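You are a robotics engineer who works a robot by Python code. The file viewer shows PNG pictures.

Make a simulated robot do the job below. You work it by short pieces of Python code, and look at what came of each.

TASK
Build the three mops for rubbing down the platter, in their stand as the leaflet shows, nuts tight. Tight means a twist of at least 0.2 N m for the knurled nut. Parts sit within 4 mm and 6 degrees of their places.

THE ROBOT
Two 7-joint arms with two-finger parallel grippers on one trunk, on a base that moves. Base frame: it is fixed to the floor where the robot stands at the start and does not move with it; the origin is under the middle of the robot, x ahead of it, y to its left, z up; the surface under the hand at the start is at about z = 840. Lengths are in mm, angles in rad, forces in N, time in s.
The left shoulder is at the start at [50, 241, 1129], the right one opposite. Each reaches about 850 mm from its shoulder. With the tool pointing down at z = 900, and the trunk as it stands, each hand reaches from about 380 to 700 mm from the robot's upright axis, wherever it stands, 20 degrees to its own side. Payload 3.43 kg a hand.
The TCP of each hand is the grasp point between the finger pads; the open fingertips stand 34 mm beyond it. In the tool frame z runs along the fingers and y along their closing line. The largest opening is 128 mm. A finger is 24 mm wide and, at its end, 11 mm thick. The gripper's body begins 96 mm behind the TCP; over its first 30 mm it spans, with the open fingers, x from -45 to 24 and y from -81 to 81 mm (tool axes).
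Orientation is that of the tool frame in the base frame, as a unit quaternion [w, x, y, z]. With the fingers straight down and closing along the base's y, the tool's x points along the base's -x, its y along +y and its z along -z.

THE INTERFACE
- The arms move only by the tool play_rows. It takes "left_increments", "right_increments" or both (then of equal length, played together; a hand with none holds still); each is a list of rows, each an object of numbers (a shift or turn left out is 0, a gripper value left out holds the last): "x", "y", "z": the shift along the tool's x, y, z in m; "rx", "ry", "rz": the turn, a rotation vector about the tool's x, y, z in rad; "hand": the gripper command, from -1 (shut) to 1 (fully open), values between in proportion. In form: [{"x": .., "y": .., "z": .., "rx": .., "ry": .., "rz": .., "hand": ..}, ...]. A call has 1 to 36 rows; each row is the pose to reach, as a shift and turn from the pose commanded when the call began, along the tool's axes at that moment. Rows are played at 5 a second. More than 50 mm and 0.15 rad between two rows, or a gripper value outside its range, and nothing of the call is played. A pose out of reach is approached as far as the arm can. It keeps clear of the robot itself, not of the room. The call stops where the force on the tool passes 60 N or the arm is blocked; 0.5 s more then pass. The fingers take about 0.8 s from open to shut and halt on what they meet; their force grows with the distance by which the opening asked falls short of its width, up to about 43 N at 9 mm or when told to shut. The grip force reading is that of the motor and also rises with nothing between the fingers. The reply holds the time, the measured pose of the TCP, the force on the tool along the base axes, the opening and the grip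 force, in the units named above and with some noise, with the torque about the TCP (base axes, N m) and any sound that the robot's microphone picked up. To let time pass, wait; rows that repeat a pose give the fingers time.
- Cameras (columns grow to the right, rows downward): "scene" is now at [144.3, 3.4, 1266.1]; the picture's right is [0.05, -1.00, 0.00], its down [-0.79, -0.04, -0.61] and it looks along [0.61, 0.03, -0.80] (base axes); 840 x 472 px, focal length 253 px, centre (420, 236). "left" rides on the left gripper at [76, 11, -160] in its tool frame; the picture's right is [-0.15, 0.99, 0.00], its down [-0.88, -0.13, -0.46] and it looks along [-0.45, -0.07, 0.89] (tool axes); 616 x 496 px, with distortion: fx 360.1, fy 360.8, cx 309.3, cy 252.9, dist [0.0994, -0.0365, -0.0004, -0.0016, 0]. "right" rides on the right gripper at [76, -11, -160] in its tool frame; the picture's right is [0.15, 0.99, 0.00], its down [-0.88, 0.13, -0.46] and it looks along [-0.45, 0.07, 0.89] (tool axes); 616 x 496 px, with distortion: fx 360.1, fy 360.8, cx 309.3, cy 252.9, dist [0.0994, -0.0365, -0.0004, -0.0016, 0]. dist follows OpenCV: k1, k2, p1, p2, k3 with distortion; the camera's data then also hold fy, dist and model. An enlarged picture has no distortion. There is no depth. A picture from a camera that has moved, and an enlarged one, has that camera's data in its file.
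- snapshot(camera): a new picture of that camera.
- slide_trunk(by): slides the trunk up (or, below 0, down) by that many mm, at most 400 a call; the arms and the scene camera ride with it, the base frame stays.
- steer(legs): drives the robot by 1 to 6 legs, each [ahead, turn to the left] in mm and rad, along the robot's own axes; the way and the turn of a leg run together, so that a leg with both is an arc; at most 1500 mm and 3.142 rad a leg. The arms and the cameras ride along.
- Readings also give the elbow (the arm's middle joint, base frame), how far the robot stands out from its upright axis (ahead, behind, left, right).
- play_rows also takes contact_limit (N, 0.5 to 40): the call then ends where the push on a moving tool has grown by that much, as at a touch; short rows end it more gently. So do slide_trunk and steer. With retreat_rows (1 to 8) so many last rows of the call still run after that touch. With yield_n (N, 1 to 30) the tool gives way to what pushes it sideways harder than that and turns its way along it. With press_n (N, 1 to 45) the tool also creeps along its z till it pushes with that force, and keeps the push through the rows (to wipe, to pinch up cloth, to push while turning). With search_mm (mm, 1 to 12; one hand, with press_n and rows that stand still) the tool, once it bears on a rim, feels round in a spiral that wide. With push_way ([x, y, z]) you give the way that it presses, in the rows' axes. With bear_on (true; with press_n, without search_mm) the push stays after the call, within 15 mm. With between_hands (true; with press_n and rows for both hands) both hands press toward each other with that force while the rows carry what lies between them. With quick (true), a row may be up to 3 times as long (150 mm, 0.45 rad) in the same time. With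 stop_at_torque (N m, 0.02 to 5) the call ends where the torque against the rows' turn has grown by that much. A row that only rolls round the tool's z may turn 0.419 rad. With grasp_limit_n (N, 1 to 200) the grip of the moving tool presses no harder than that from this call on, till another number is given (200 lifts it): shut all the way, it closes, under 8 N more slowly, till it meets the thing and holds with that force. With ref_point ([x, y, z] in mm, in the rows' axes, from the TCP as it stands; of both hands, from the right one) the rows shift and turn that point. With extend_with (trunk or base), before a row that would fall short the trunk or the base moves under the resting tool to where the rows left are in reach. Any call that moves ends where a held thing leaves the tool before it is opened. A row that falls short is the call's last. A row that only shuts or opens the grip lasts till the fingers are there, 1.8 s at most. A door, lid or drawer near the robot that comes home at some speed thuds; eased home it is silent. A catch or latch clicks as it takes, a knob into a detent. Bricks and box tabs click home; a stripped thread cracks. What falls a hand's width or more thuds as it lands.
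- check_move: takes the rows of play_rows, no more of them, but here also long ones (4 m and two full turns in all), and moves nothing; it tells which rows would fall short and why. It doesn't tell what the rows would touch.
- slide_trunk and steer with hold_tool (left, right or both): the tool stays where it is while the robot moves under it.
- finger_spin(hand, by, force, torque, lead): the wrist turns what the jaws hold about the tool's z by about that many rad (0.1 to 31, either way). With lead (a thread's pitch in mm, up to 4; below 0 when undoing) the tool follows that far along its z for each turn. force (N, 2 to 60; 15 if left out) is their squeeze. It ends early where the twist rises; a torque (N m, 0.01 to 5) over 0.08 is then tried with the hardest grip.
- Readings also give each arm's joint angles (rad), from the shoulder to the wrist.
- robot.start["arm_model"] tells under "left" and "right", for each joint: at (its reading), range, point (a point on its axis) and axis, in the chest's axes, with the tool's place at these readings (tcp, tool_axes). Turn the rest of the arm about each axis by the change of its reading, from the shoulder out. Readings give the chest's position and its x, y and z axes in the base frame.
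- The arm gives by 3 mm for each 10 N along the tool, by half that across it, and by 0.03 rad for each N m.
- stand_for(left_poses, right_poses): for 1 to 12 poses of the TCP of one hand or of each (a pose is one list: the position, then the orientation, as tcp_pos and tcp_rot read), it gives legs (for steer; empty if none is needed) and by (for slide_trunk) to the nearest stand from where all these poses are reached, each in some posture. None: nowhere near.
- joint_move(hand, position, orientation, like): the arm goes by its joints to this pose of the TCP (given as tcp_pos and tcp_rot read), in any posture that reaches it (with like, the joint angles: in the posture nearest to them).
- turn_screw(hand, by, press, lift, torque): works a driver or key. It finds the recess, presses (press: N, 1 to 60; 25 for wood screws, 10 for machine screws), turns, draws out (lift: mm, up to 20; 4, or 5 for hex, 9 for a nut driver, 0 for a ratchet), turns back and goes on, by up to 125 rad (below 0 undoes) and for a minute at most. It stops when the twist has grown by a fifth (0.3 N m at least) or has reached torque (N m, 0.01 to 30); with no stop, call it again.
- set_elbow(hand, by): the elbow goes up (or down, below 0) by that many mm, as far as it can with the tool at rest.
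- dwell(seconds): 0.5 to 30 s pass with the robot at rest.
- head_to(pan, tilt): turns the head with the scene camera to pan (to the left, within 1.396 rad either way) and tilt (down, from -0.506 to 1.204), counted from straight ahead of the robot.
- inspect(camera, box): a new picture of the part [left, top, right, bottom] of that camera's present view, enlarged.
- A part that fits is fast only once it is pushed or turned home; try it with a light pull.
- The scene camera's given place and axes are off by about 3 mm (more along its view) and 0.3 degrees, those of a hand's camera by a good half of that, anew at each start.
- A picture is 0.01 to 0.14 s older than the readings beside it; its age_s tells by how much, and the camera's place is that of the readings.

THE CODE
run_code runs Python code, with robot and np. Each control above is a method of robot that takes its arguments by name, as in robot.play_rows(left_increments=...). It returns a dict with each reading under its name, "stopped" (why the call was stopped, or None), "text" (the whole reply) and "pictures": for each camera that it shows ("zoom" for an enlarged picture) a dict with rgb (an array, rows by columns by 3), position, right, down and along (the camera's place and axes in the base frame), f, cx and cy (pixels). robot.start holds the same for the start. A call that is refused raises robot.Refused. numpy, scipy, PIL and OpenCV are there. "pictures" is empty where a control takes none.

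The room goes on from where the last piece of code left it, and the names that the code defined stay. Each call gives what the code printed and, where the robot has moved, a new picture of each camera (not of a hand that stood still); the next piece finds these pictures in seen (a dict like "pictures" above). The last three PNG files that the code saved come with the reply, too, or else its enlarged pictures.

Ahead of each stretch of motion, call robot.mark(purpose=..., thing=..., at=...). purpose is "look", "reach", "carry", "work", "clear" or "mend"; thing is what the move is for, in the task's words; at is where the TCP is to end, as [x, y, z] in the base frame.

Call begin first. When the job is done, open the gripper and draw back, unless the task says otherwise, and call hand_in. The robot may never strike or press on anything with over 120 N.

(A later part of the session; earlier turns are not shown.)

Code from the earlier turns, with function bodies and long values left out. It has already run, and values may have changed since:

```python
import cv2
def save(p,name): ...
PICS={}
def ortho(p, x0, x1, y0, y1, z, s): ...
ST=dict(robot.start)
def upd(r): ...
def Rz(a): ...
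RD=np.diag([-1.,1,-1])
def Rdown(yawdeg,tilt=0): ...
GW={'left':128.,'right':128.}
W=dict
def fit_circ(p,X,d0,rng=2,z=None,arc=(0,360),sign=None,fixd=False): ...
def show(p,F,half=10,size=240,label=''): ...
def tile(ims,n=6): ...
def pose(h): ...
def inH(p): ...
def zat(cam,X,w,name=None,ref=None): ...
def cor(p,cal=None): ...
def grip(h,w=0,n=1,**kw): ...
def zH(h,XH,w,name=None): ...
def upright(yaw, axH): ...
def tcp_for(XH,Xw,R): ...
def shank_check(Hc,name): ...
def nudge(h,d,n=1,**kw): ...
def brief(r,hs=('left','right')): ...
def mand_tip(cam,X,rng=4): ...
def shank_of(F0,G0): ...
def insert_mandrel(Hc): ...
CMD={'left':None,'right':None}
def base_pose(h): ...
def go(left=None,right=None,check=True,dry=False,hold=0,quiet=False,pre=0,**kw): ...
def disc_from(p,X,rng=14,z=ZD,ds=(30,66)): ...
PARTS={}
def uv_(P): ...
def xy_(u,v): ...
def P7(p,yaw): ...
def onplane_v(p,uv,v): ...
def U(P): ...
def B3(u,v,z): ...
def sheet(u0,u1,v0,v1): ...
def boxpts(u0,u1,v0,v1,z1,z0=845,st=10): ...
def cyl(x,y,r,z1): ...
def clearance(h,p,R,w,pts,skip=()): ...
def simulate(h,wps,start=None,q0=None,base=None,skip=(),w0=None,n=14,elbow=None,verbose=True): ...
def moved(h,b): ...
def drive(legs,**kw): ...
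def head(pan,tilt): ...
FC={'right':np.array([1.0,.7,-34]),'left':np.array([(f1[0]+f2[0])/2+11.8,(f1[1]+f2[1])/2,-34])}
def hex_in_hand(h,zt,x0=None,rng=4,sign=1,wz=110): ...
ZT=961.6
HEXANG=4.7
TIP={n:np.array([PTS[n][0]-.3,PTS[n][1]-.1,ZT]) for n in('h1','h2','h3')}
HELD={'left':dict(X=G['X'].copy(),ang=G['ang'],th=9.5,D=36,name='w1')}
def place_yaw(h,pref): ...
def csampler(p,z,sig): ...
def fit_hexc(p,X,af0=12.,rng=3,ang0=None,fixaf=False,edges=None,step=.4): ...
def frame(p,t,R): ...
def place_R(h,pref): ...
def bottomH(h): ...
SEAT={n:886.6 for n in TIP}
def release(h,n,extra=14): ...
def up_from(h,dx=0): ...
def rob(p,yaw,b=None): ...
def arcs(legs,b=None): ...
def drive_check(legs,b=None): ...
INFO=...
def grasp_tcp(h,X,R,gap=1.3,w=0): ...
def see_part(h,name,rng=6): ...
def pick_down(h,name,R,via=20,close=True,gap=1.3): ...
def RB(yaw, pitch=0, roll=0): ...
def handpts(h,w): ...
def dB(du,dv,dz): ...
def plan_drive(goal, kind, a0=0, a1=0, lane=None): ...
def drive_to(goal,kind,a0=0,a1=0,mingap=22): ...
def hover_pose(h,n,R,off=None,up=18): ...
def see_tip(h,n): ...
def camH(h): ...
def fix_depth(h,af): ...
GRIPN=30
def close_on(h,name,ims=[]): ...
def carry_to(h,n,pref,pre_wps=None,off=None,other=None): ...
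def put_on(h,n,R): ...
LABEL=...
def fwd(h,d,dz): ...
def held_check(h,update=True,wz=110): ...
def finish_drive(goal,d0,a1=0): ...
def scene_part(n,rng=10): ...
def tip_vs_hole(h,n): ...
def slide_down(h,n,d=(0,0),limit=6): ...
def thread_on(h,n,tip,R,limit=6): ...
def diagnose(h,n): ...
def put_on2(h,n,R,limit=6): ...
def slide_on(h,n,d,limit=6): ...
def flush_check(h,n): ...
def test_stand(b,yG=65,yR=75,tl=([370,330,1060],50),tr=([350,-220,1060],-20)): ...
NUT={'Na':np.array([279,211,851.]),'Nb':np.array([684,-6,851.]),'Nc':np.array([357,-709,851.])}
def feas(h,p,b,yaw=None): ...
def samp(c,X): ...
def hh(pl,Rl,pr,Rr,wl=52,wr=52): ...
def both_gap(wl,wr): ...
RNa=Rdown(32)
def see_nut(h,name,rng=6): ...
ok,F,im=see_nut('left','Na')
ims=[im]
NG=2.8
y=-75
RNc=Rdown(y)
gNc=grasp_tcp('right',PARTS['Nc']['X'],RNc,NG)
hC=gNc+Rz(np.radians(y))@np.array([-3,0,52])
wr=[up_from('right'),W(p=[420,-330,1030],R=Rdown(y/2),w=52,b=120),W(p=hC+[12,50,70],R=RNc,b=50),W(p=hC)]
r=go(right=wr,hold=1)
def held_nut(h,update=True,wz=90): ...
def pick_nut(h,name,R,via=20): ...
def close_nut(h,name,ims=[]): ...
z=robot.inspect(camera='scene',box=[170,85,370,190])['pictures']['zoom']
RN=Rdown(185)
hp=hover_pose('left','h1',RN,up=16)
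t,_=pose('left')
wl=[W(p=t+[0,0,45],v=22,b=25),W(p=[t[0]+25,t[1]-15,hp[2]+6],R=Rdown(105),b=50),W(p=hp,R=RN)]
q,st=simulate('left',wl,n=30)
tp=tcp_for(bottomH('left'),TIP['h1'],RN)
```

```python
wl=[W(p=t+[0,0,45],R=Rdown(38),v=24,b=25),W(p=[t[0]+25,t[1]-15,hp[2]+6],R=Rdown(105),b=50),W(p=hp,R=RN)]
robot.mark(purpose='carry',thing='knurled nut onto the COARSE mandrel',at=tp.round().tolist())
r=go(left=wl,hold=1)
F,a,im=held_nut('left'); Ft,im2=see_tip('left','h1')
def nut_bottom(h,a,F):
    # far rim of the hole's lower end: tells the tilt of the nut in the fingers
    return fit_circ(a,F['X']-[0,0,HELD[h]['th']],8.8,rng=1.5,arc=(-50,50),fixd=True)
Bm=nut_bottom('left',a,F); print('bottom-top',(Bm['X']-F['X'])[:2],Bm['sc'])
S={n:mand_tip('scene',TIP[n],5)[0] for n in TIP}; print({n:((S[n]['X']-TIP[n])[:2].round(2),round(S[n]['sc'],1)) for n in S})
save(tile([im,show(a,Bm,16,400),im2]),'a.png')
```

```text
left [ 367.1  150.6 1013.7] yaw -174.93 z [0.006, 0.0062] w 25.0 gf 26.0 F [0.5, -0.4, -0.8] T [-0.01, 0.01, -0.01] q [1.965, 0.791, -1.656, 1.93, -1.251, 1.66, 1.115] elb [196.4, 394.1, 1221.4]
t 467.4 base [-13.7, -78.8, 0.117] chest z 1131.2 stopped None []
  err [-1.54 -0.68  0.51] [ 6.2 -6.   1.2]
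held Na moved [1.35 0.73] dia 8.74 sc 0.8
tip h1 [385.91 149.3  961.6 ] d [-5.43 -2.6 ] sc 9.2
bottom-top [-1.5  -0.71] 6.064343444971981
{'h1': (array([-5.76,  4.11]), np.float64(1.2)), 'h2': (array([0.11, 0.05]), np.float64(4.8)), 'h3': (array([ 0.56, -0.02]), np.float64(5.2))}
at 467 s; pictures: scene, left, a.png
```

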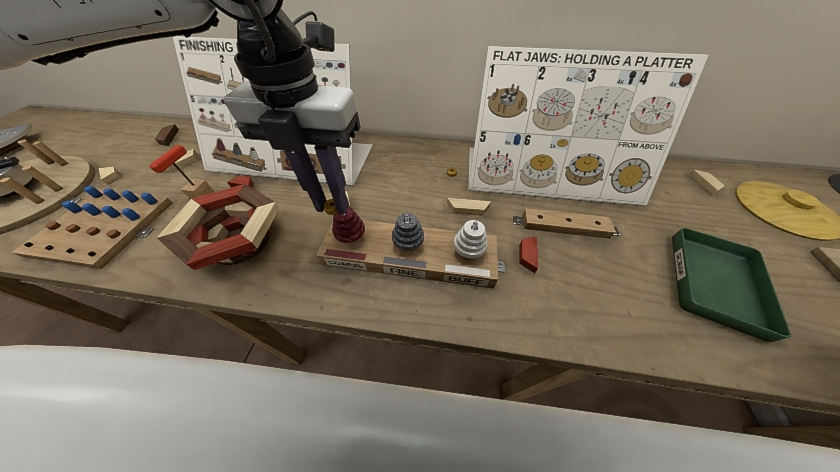

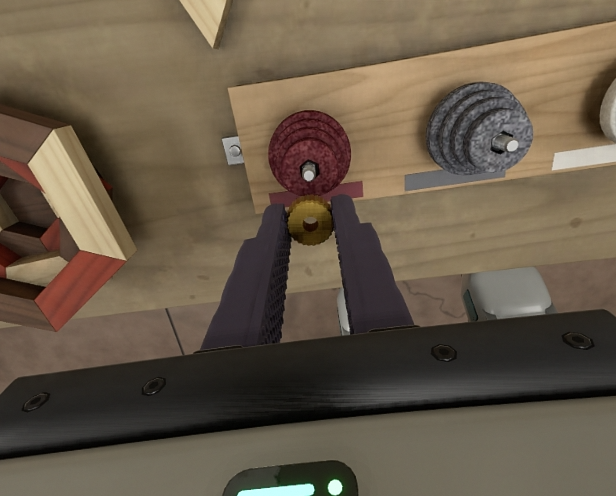

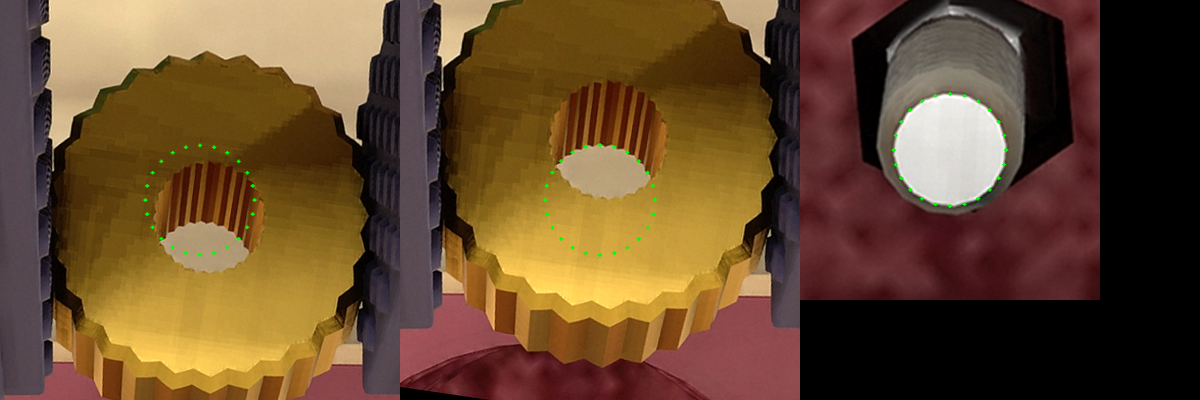

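```python
def held_nut(h,update=True,wz=90):
    P=HELD[h]; a=frame(inH(zH(h,P['X'],wz)),P['X'],np.eye(3))
    F=fit_circ(a,np.zeros(3),8.8,rng=2.,sign=None)
    print('held',P['name'],'moved',F['X'][:2],'dia %.2f sc %.1f'%(F['d'],F['sc']))
    im=show(a,F,16,400)
    if update and F['sc']>3.5 and abs(F['d']-8.8)<.35: P['X']=P['X']+F['X']
    return F,a,im
F,a,im=held_nut('left'); Bm=nut_bottom('left',a,F); print('bottom-top',(Bm['X']-F['X'])[:2],Bm['sc'])
def over_tip(h,Ft,R,up=3):
    Bh=bottomH(h); CMD[h]=None; top=np.array([*Ft['X'][:2],ZT])
    r=go(**{h:[W(p=tcp_for(Bh,top+[0,0,10],R),R=R,v=16,b=7),W(p=tcp_for(Bh,top+[0,0,up],R),v=4)]},quiet=True,hold=1)
    t,Rc=pose(h); d0=t+(Rc@RD)@Bh-top; print('by readings',d0); return d0
def through(h):
    P=HELD[h]; t,R=pose(h); Bh=bottomH(h); zb=(t+(R@RD)@Bh)[2]
    a=frame(inH(zH(h,P['X'],60)),Bh,np.eye(3))
    G=fit_circ(a,np.array([0,0,ZT-zb]),6,rng=1.5,arc=(-45,45),fixd=True)
    d=((R@RD)@np.array([*G['X'][:2],0]))[:2]
    print('gap %.1f'%(zb-ZT),'tip in hand',G['X'][:2],'sc %.1f'%G['sc'],'world',d)
    return G,d,show(a,G,10,500)
if F['sc']>3.5 and np.linalg.norm(F['X'])<.6:
    d0=over_tip('left',Ft,RN); G,d,im=through('left')
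    s=zat('scene',TIP['h1'],60); save(tile([im,s['rgb']]),'a.png')
```

```text
held Na moved [-0.04  0.04] dia 8.78 sc 3.0
bottom-top [-0.11 -0.01] 6.011488022072824
at 467 s; pictures: 1654_zoom.png
```

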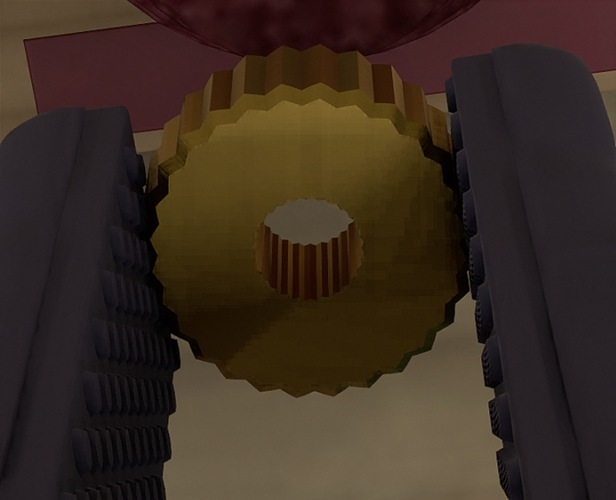

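```python
d0=over_tip('left',Ft,RN); G,d,im=through('left')
s=zat('scene',TIP['h1'],60); save(tile([im,s['rgb']]),'a.png')
```

```text
by readings [ 1.41 -0.63  3.22]
gap 3.2 tip in hand [-1.6  -0.78] sc 3.8 world [1.53 0.92]
at 469 s; pictures: scene, left, a.png
```

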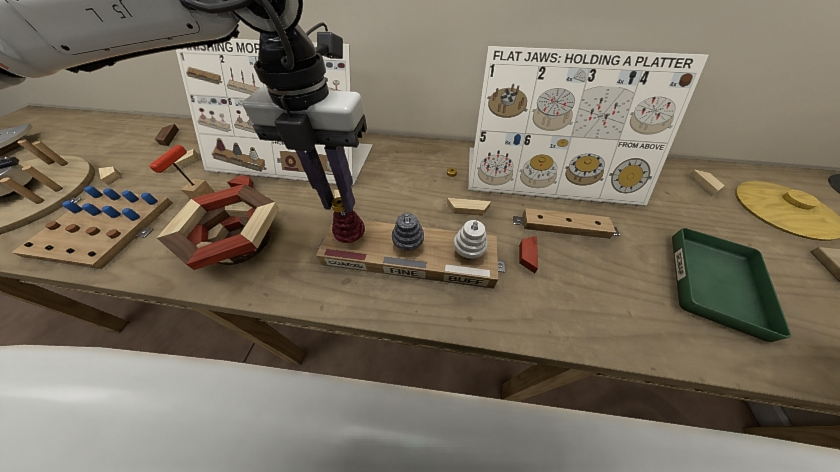

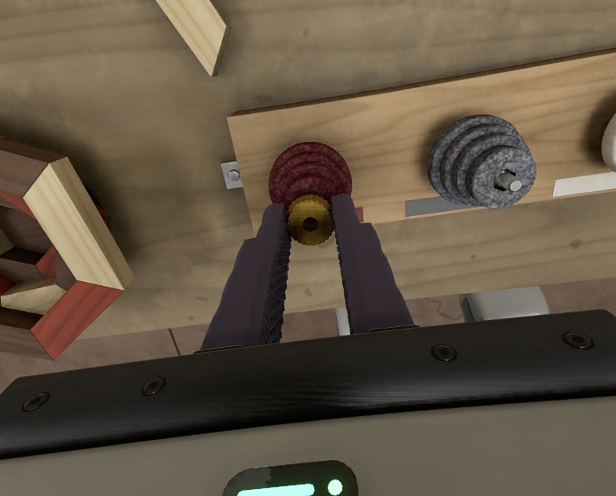

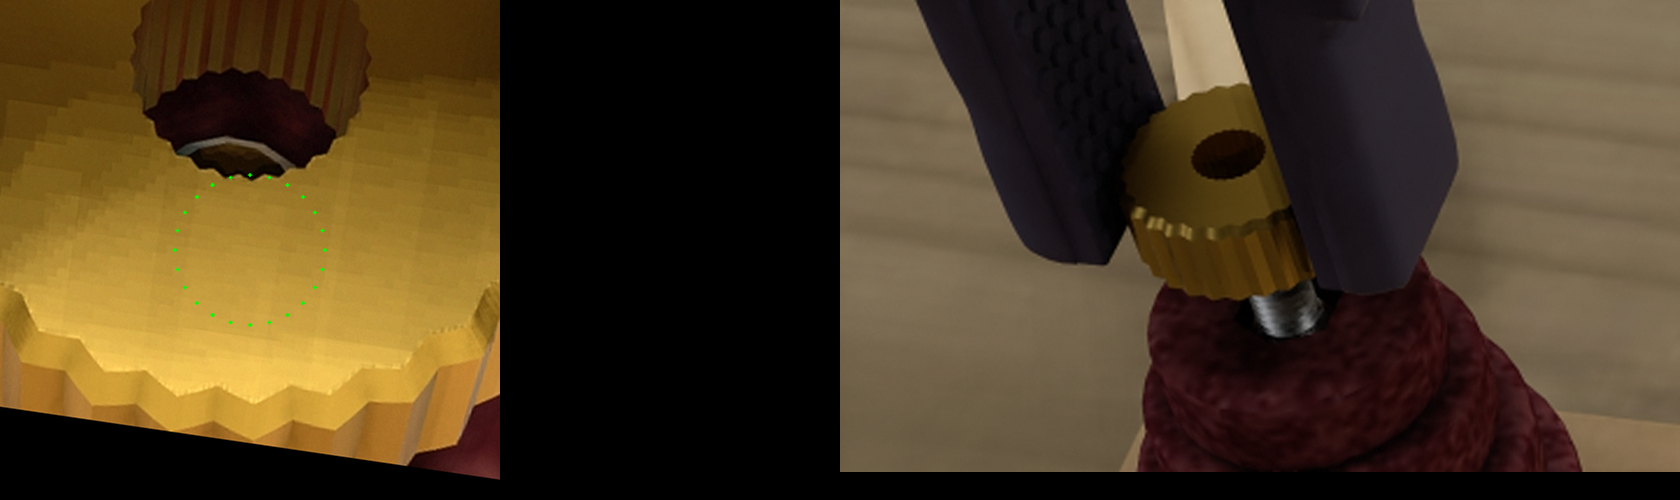

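```python
LEAN={'h1':np.array([.58,-.11]),'h2':np.array([.11,.05]),'h3':np.array([.57,-.02])}
def scene_nut(h,n):
    P=HELD[h]; t,R=pose(h); top=t+(R@RD)@P['X']
    # drift of the scene camera, from the other tips
    dr=[]
    for m in TIP:
        if m!=n and m not in DONE:
            F,_=mand_tip('scene',TIP[m],3)
            if F['sc']>3.5: dr.append((F['X']-TIP[m])[:2]-LEAN[m])
    dr=np.mean(dr,0) if dr else np.zeros(2)
    cs=cor(zat('scene',top,60)); Fs=fit_circ(cs,np.array([*TIP[n][:2],top[2]]),8.8,rng=4,fixd=True)
    ds=TIP[n][:2]+LEAN[n]+dr-Fs['X'][:2]; vs=cs['position']-top; vs=vs[:2]/vs[2]
    print('scene: tip-hole',ds,'sc %.1f'%Fs['sc'],'drift',dr,'slope',vs); return ds,vs,show(cs,Fs,16,500)
DONE=[]
h='left'; P=HELD[h]; t,R=pose(h); Bh=bottomH(h); zb=(t+(R@RD)@Bh)[2]
a=frame(inH(zH(h,P['X'],50)),Bh,np.eye(3))
G1=fit_circ(a,np.array([-.5,-.1,ZT-zb]),6,rng=.75,arc=(-25,25),fixd=True,sign=1); print(G1)
ds,vs,im2=scene_nut('left','h1')
save(tile([show(a,G1,8,640),im2]),'a.png'); print(a['position'])
```

```text
{'X': array([-0.38,  0.13, -3.22]), 'd': 6, 'sc': np.float64(6.030372160525656)}
scene: tip-hole [1.25 0.16] sc 4.9 drift [-0.05  0.09] slope [-0.89 -0.68]
[-75.84  10.27 195.6 ]
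at 469 s; pictures: a.png
```

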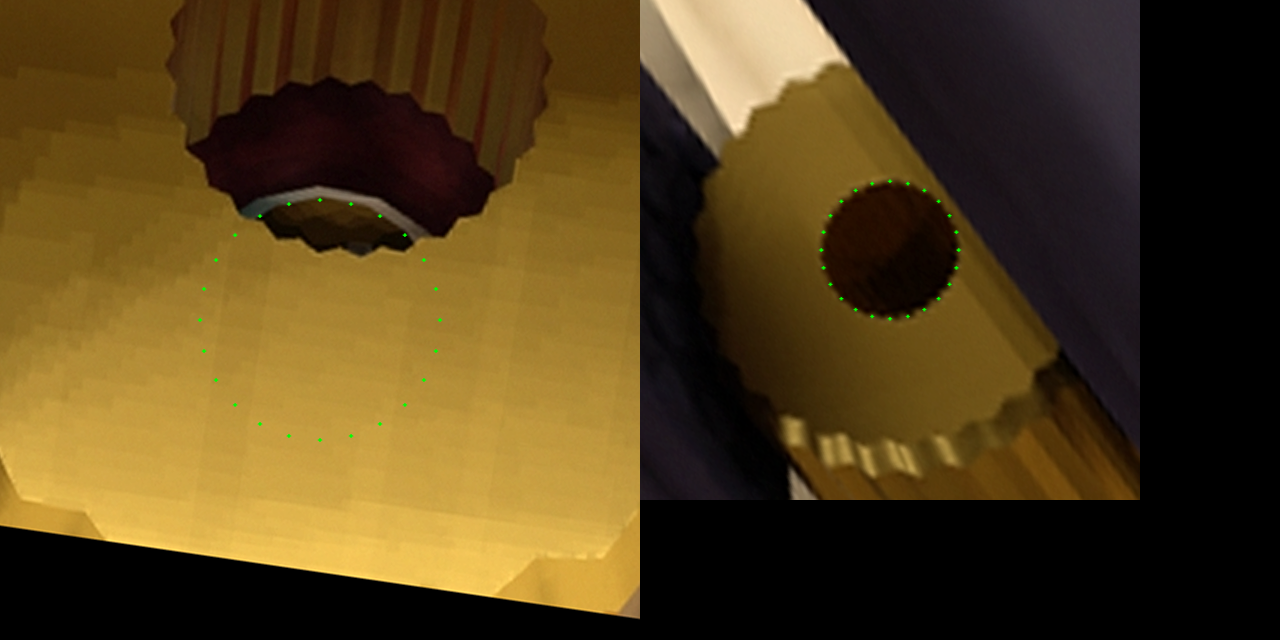

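```python
def nut_down(h,n,d,limit=5):
    t,R=base_pose(h); tm,Rm=pose(h); b=tm+(Rm@RD)@bottomH(h)
    r=go(**{h:[W(p=t+[d[0],d[1],-1],v=2.5,b=.8),W(p=t+[d[0],d[1],SEAT[n]-1-b[2]],v=3)]},contact_limit=limit)
    t,R=pose(h); b=t+(R@RD)@bottomH(h); print('nut bottom z %.1f, below tip %.1f'%(b[2],ZT-b[2])); return r
r=nut_down('left','h1',(0.65,-0.15)); print(r['text'])
a=zH('left',HELD['left']['X'],70); s=zat('scene',TIP['h1'],60); save(tile([a['rgb'],s['rgb']]),'a.png')
```

```text
left [388.2 150.3 990.2] yaw -175.01 z [-0.0048, -0.0031] w 25.3 gf 25.4 F [-0.5, -0.4, 0.9] T [0.0, -0.01, 0.0] q [1.904, 0.766, -1.677, 1.869, -1.299, 1.62, 1.072] elb [210.0, 387.1, 1206.5]
t 470.3 base [-13.7, -78.8, 0.117] chest z 1131.1 stopped stopped in row 6 (left hand): the force on the tool changed by as much as was asked; the commanded pose now lies on the row's line, as far along as the tool got ["stopped in row 6 (left hand): the force on the tool changed by as much as was asked; the commanded pose now lies on the row's line, as far along as the tool got"]
nut bottom z 954.6, below tip 7.0
time_s: 470.3
left_tcp_pos: [388.2, 150.3, 990.2]
left_tcp_rot: [0.001, 0.999, 0.044, -0.002]
left_ft_force: [-0.5, -0.4, 0.9]
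left_wrist_torque: [0.0, -0.01, 0.0]
left_gripper_width: 25.3
left_grip_force: 25.4
left_joint angles: [1.904, 0.766, -1.677, 1.869, -1.299, 1.62, 1.072]
left_elbow: [210.0, 387.1, 1206.5]
right_tcp_pos: [356.1, -706.7, 926.6]
right_tcp_rot: [-0.003, 0.608, 0.794, 0.001]
right_ft_force: [0.1, -0.3, 0.0]
right_wrist_torque: [0.0, 0.03, 0.02]
right_gripper_width: 52.4
right_grip_force: 0.1
right_joint angles: [1.772, 1.719, -1.628, 1.389, -1.621, 1.707, -2.056]
right_elbow: [72.7, -624.7, 1123.6]
left joints allow a turn about the tool's z of: [4.014, -1.92]
trunk travel left (down, up): [-302.0, 99.0]
robot x, y, heading: [-13.7, -78.8, 0.117]
stands out: [529.0, 280.0, 504.0, 713.0]
chest position: [-16.2, -79.5, 1131.1]
chest axes: [[0.9936, 0.1129, 0.0001], [-0.1129, 0.9936, 0.0], [-0.0001, 0.0, 1.0]]
head pan, tilt: [0.119, 0.901]
stopped in row 6 (left hand): the force on the tool changed by as much as was asked; the commanded pose now lies on the row's line, as far along as the tool got
at 470 s; pictures: scene, left, a.png
```

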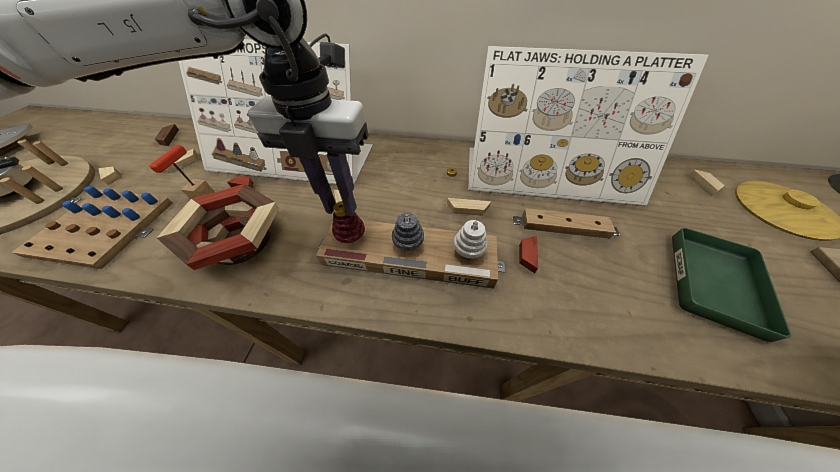

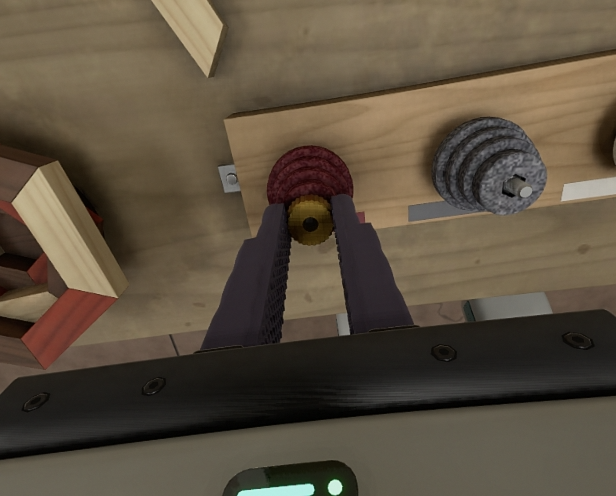

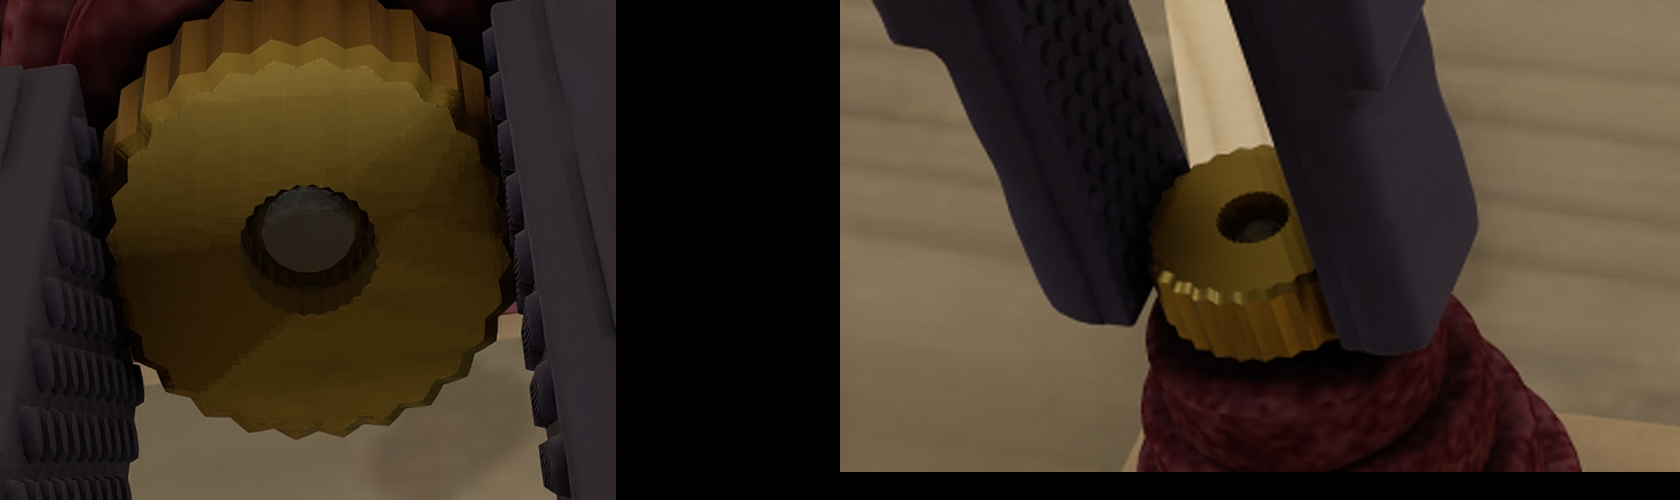

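```python
robot.mark(purpose='work',thing='knurled nut on the COARSE mandrel',at=[388,150,983])
z0=pose('left')[0][2]
rows=[dict(rz=v) for v in (0.2,0.55,0.95,1.35,1.75,2.15,2.55,2.95,3.3,3.5)]
print(robot.check_move(left_increments=rows)['text'])
r=upd(robot.play_rows(left_increments=rows,press_n=5,stop_at_torque=0.15)); CMD['left']=None
print(r['text']); print('dz',pose('left')[0][2]-z0)
a=zH('left',HELD['left']['X'],70); s=zat('scene',TIP['h1'],60); save(tile([a['rgb'],s['rgb']]),'a.png')
```

```text
every row is in reach
time_s: 472.9
left_tcp_pos: [389.7, 150.9, 989.3]
left_tcp_rot: [-0.003, 0.135, 0.991, -0.001]
left_ft_force: [0.7, 0.9, 3.6]
left_wrist_torque: [0.11, -0.04, 0.03]
left_gripper_width: 25.2
left_grip_force: 25.1
left_joint angles: [1.669, 0.756, -1.388, 1.866, -1.421, 1.791, -2.395]
left_elbow: [216.9, 388.7, 1155.6]
right_tcp_pos: [356.2, -706.7, 926.5]
right_tcp_rot: [-0.003, 0.608, 0.794, 0.001]
right_ft_force: [0.1, 1.2, -0.5]
right_wrist_torque: [0.0, 0.02, -0.05]
right_gripper_width: 52.4
right_grip_force: 0.0
right_joint angles: [1.772, 1.719, -1.63, 1.389, -1.621, 1.707, -2.056]
right_elbow: [71.4, -623.4, 1127.3]
left joints allow a turn about the tool's z of: [0.524, -5.411]
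trunk travel left (down, up): [-302.0, 99.0]
robot x, y, heading: [-13.7, -78.8, 0.117]
stands out: [477.0, 280.0, 504.0, 713.0]
chest position: [-16.2, -79.6, 1131.2]
chest axes: [[0.9936, 0.1129, 0.0001], [-0.1129, 0.9936, 0.0001], [-0.0001, -0.0001, 1.0]]
head pan, tilt: [0.119, 0.901]
dz -0.900000000000091
at 473 s; pictures: scene, left, a.png
```

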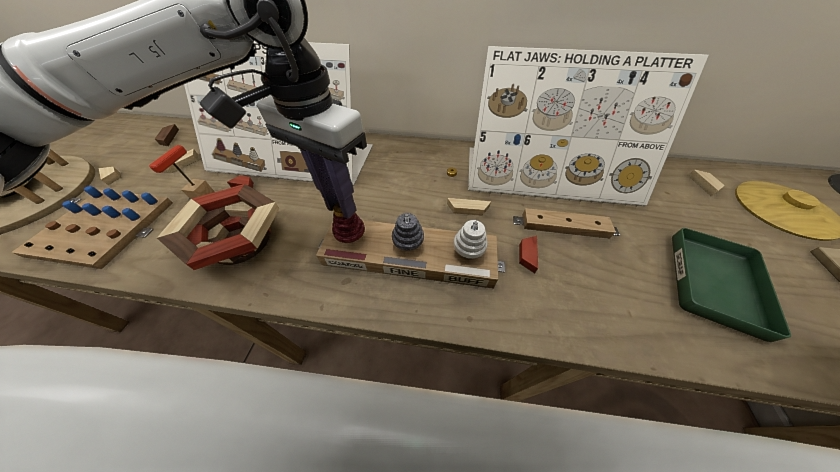

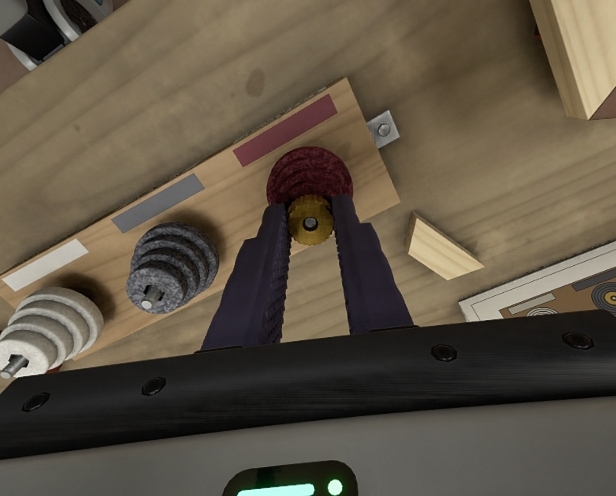

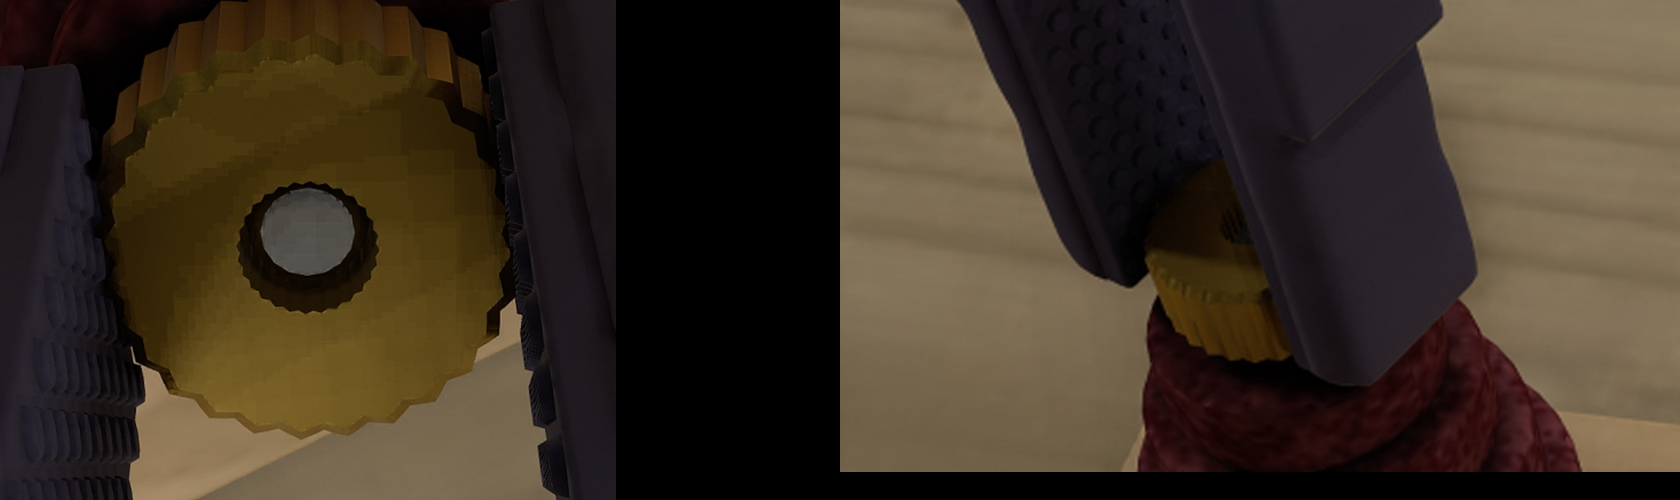

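```python
def tip_depth(h):
    P=HELD[h]; a=frame(inH(zH(h,P['X'],60)),P['X'],np.eye(3))
    F=fit_circ(a,np.zeros(3),8.8,rng=2,fixd=True); v=a['position']-F['X']; v=v[:2]/v[2]; best=None
    for dz in np.arange(-5,5,.5):
        G=fit_circ(a,F['X']+[0,0,dz],6,rng=.25,fixd=True)
        if best is None or G['sc']>best['sc']: best=G
    o=(best['X']-F['X']); dz=o[2]+(o[:2]@v)/(v@v)
    print('hole',F['X'][:2],'sc %.1f'%F['sc'],'tip above the nut top %.2f'%dz,'sc %.1f'%best['sc']); return dz,show(a,best,8,400)
dz,im=tip_depth('left')
REF={n:zat('scene',TIP[n]-[0,0,45],70) for n in TIP}
REFL=zat('left',TIP['h1']-[0,0,35],200)
r=upd(robot.finger_spin(hand='left',by=31,lead=1.25,torque=0.35,force=15)); CMD['left']=None
print(r['text'])
```

```text
hole [-0.1  0. ] sc 6.4 tip above the nut top -7.32 sc 7.8
time_s: 541.2
left_tcp_pos: [390.5, 149.4, 985.1]
left_tcp_rot: [-0.003, 0.23, 0.973, 0.005]
left_ft_force: [-0.1, -0.1, -0.5]
left_mean force: [-0.01, -0.11, 0.3]
left_wrist_torque: [0.01, -0.01, -0.01]
left_gripper_width: 39.3
left_grip_force: 0.0
left_joint angles: [1.429, 0.691, -1.096, 1.869, -1.566, 1.981, -2.564]
left_elbow: [232.2, 376.6, 1106.2]
right_tcp_pos: [356.2, -706.6, 926.6]
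right_tcp_rot: [-0.003, 0.608, 0.794, 0.001]
right_ft_force: [-0.1, -0.8, 0.0]
right_mean force: [-0.03, 0.04, 0.13]
right_wrist_torque: [-0.01, 0.0, 0.0]
right_gripper_width: 52.4
right_grip_force: 0.1
right_joint angles: [1.772, 1.719, -1.63, 1.389, -1.621, 1.707, -2.056]
right_elbow: [71.4, -623.4, 1127.3]
trunk travel left (down, up): [-302.0, 99.0]
robot x, y, heading: [-13.7, -78.8, 0.117]
stands out: [485.0, 280.0, 495.0, 713.0]
chest position: [-16.1, -79.5, 1131.2]
chest axes: [[0.9936, 0.1129, 0.0], [-0.1129, 0.9936, 0.0], [0.0, 0.0, 1.0]]
head pan, tilt: [0.119, 0.901]
fingers rolled: 19.024
strokes: 7
at 541 s; pictures: scene, left, 1701_zoom.png, 1703_zoom.png, 1705_zoom.png
```

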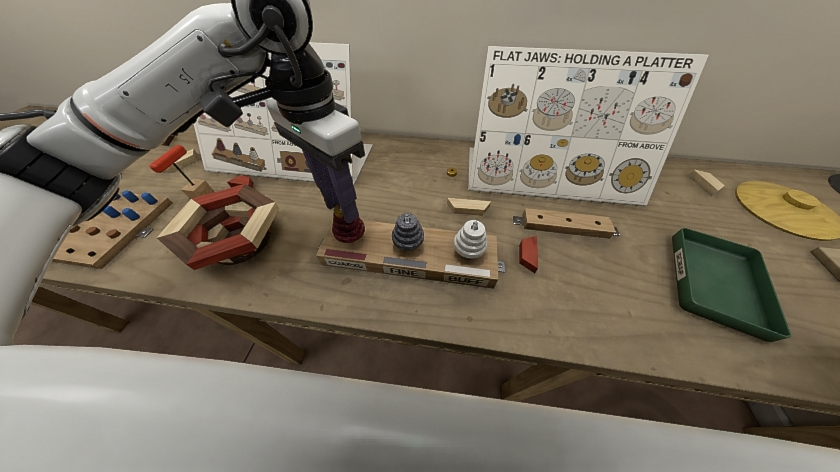

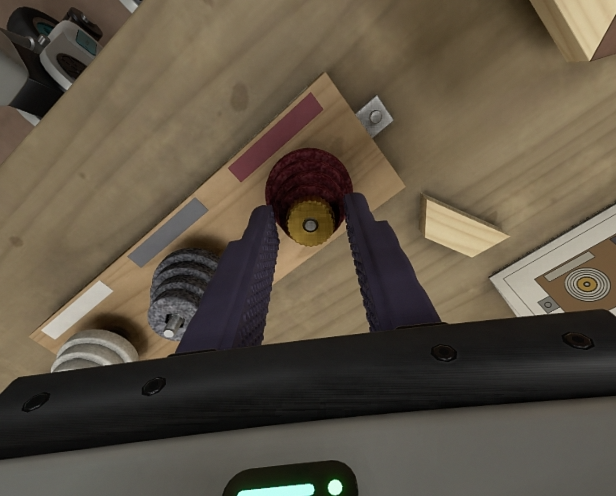

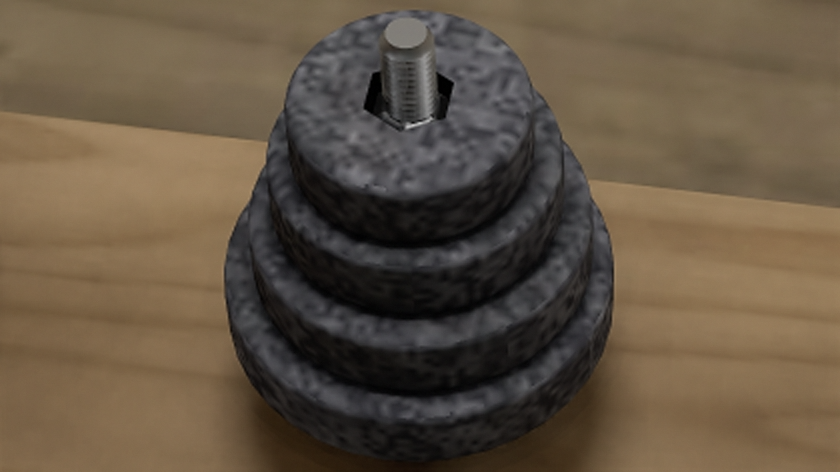

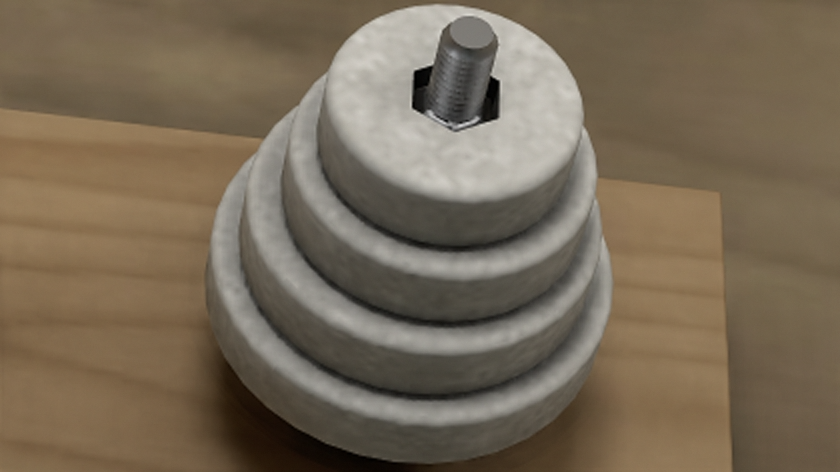

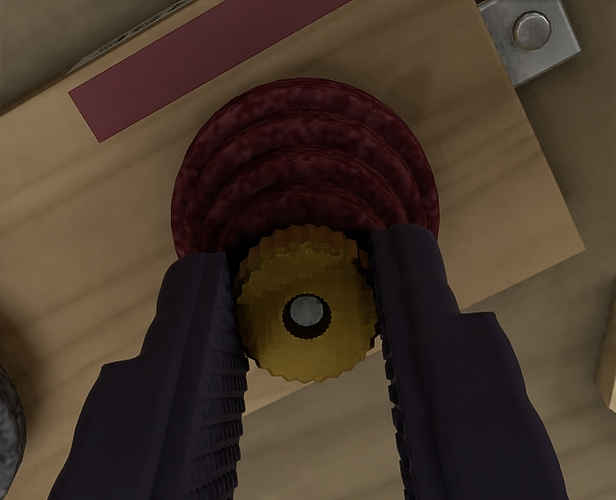

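```python
print([k for k in r.keys()], r['stopped'])
a=zH('left',HELD['left']['X'],70); s=zat('scene',TIP['h1']-[0,0,8],60); save(tile([a['rgb'],s['rgb']]),'a.png')
def tip_depth(h):
    P=HELD[h]; a=frame(inH(zH(h,P['X'],60)),P['X'],np.eye(3))
    F=fit_circ(a,np.zeros(3),8.8,rng=2,fixd=True); v=a['position']-F['X']; v=v[:2]/v[2]
    G=fit_circ(a,F['X'],6,rng=1.5,fixd=True,sign=-1); o=G['X']-F['X']; dz=-(o[:2]@v)/(v@v)
    print('hole',F['X'][:2],'sc %.1f'%F['sc'],'tip offset',o[:2],'tip above the nut top %.2f'%dz,'sc %.1f'%G['sc']); return dz,tile([show(a,F,8,400),show(a,G,8,400)])
dz,im=tip_depth('left'); save(im,'b.png')
```

```text
['stopped', 'text', 'time_s', 'left_tcp_pos', 'left_tcp_rot', 'left_ft_force', 'left_mean force', 'left_wrist_torque', 'left_gripper_width', 'left_grip_force', 'left_joint angles', 'left_elbow', 'right_tcp_pos', 'right_tcp_rot', 'right_ft_force', 'right_mean force', 'right_wrist_torque', 'right_gripper_width', 'right_grip_force', 'right_joint angles', 'right_elbow', 'trunk travel left (down, up)', 'robot x, y, heading', 'stands out', 'chest position', 'chest axes', 'head pan, tilt', 'fingers rolled', 'strokes', 'pictures'] None
hole [ 0.35 -0.03] sc 6.5 tip offset [ 0.44 -0.05] tip above the nut top 1.06 sc 7.2
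at 541 s; pictures: a.png, b.png
```

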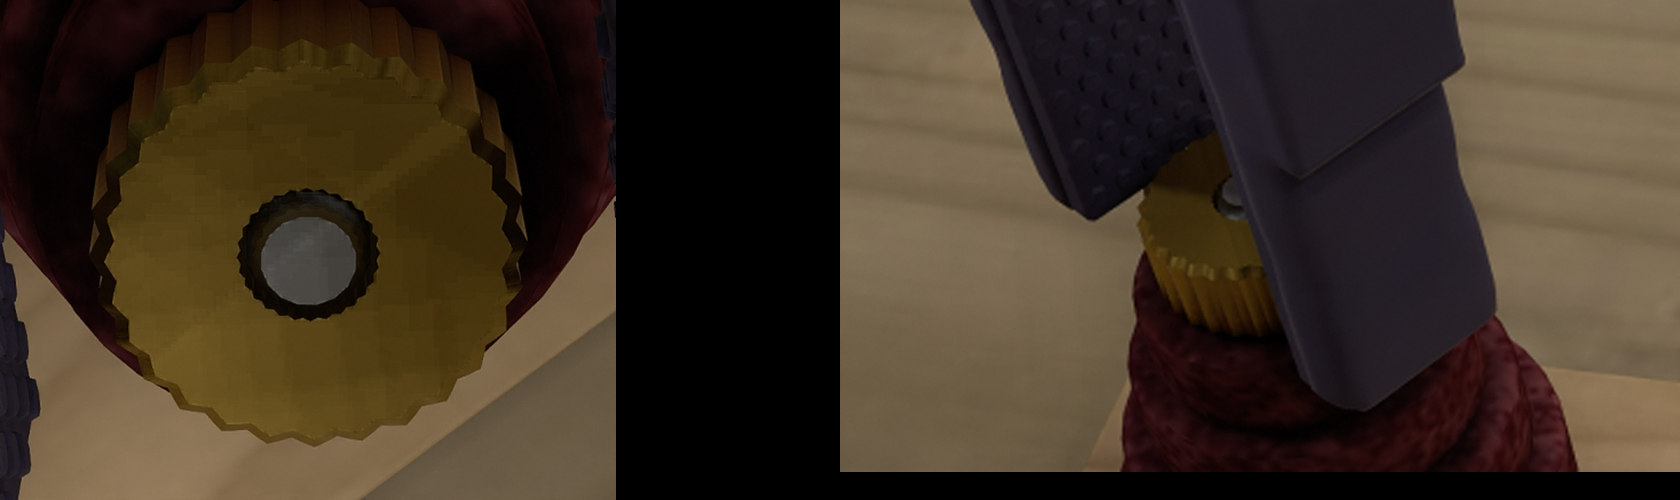

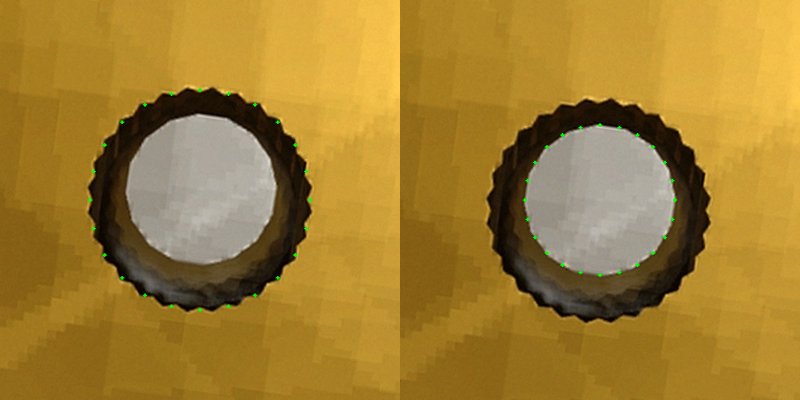

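```python
r=upd(robot.finger_spin(hand='left',by=22,lead=1.25,torque=0.35,force=15)); CMD['left']=None
print('\n'.join(l for l in r['text'].split('\n') if not l.startswith('right')))
dz,im=tip_depth('left'); 
a=zH('left',HELD['left']['X'],150); s=zat('scene',TIP['h1']-[0,0,30],90); save(tile([a['rgb'],s['rgb']]),'a.png'); save(im,'b.png')
```

```text
time_s: 596.6
left_tcp_pos: [389.6, 151.0, 984.9]
left_tcp_rot: [-0.002, 0.798, -0.603, -0.005]
left_ft_force: [-1.0, -0.3, 0.2]
left_mean force: [-0.11, 0.04, 0.16]
left_wrist_torque: [-0.01, 0.01, 0.03]
left_gripper_width: 39.5
left_grip_force: 0.1
left_joint angles: [1.419, 0.689, -1.086, 1.871, -1.571, 1.984, -0.253]
left_elbow: [231.8, 374.5, 1101.7]
trunk travel left (down, up): [-302.0, 99.0]
robot x, y, heading: [-13.7, -78.8, 0.117]
stands out: [497.0, 280.0, 495.0, 713.0]
chest position: [-16.1, -79.5, 1131.2]
chest axes: [[0.9936, 0.1129, 0.0], [-0.1129, 0.9936, 0.0], [0.0, 0.0, 1.0]]
head pan, tilt: [0.119, 0.901]
fingers rolled: 6.789
strokes: 6
stopped: the twist at the wrist rose to the torque asked for
hole [ 0.92 -0.03] sc 9.2 tip offset [ 0.68 -0.09] tip above the nut top 1.63 sc 9.9
at 597 s; pictures: scene, left, a.png, b.png
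```

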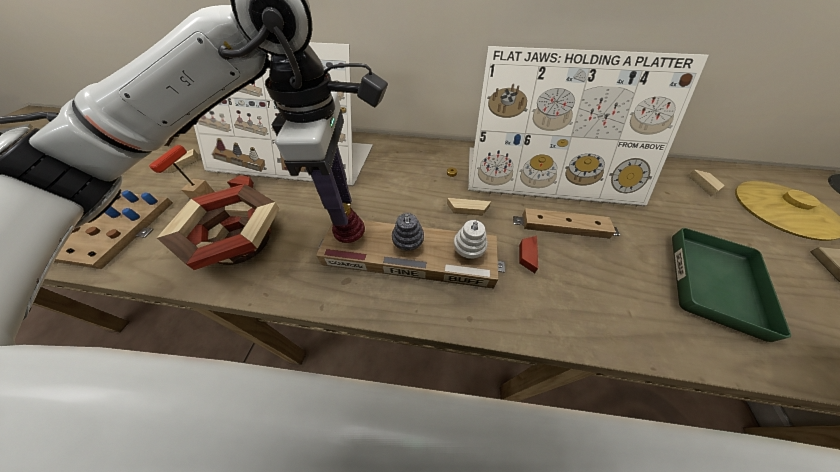

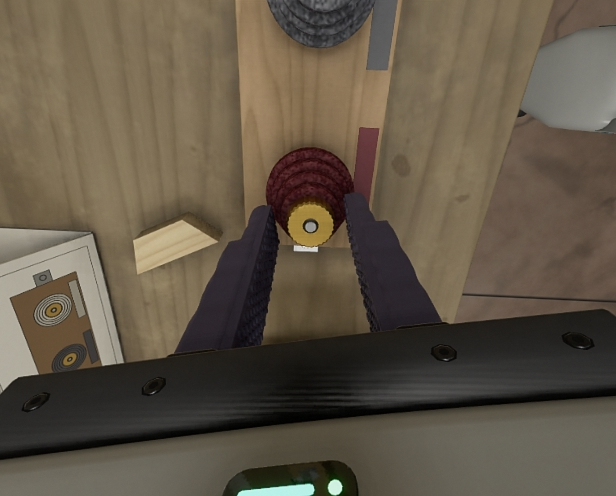

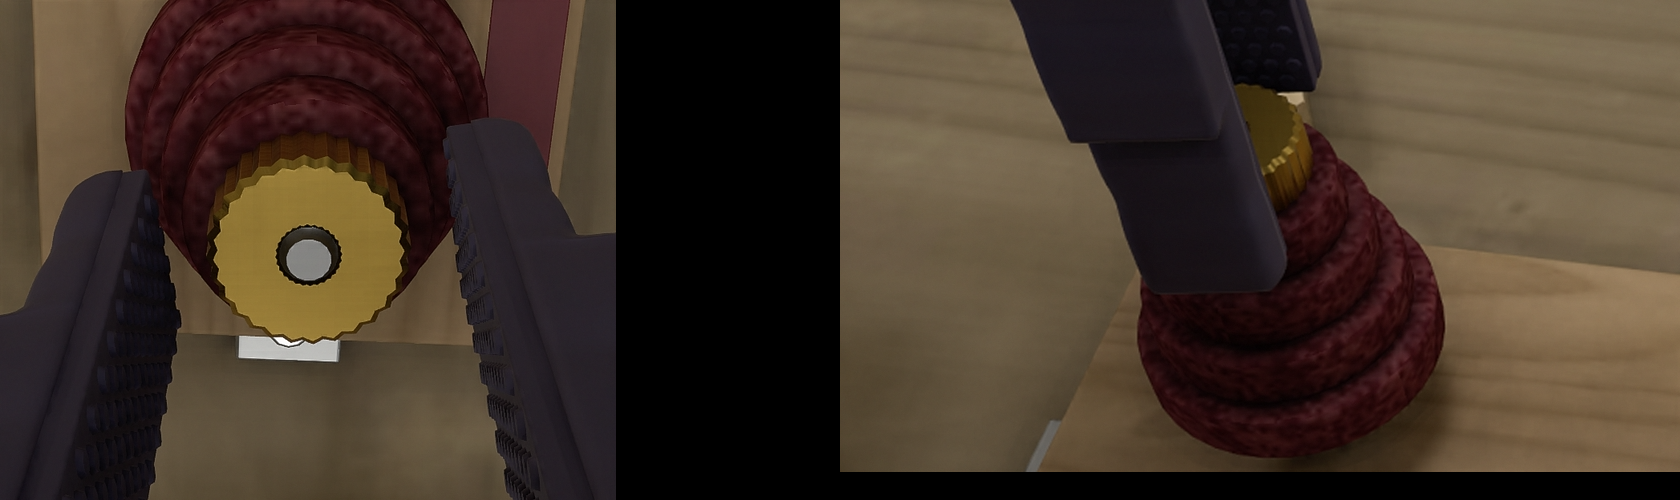

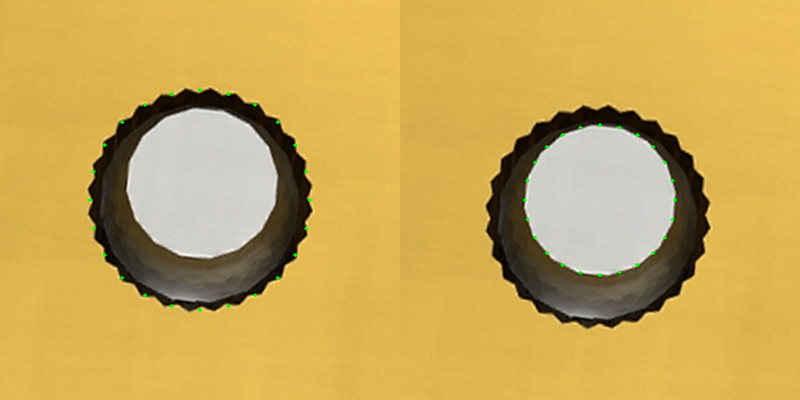

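```python
ims=[]
for n in ('h2','h3'):
    c=cor(zat('scene',TIP[n]-[0,0,10],60)); G=fit_circ(c,TIP[n],6,fixd=True,rng=3); H=fit_hexc(c,np.array([*TIP[n][:2],947.5]),rng=3,ang0=HEXANG)
    v=c['position']-H['X']; v=v[:2]/v[2]; o=(H['X']-G['X'])[:2]; print(n,'offset',o,'slope',v,'top z',947.5-(o@v)/(v@v),'ang %.1f sc %.1f'%(H['ang'],H['sc'])); ims.append(show(c,H,20,400))
# left camera: nut's lower rim and the top disc's rim
P=HELD['left']; a=frame(inH(zH('left',P['X']-[0,0,8],110)),P['X'],np.eye(3))
F=fit_circ(a,np.zeros(3),8.8,rng=2,fixd=True)
im=ortho(a,F['X'][0]-34,F['X'][0]+16,F['X'][1]-25,F['X'][1]+25,0,18); im=np.clip(255*(im/255.)**.6,0,255).astype(np.uint8)
for k in range(-34,16,2): cv2.line(im,(440,int((16-k)*18)),(460 if k%10 else 480,int((16-k)*18)),(0,255,0),1)
print(a['position']-F['X'])
save(im,'a.png'); save(tile(ims),'b.png')
s=zat('scene',TIP['h1']-[0,0,12],45); save(np.clip(255*(s['rgb']/255.)**.6,0,255).astype(np.uint8),'c.png')
```

```text
h2 offset [0.8  0.51] slope [-0.86 -0.28] top z 948.517792624836 ang 3.4 sc 6.0
h3 offset [ 0.76 -0.04] slope [-0.89  0.07] top z 948.3546409473139 ang 4.5 sc 8.4
[-76.72  10.33 184.2 ]
at 597 s; pictures: a.png, b.png, c.png
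```

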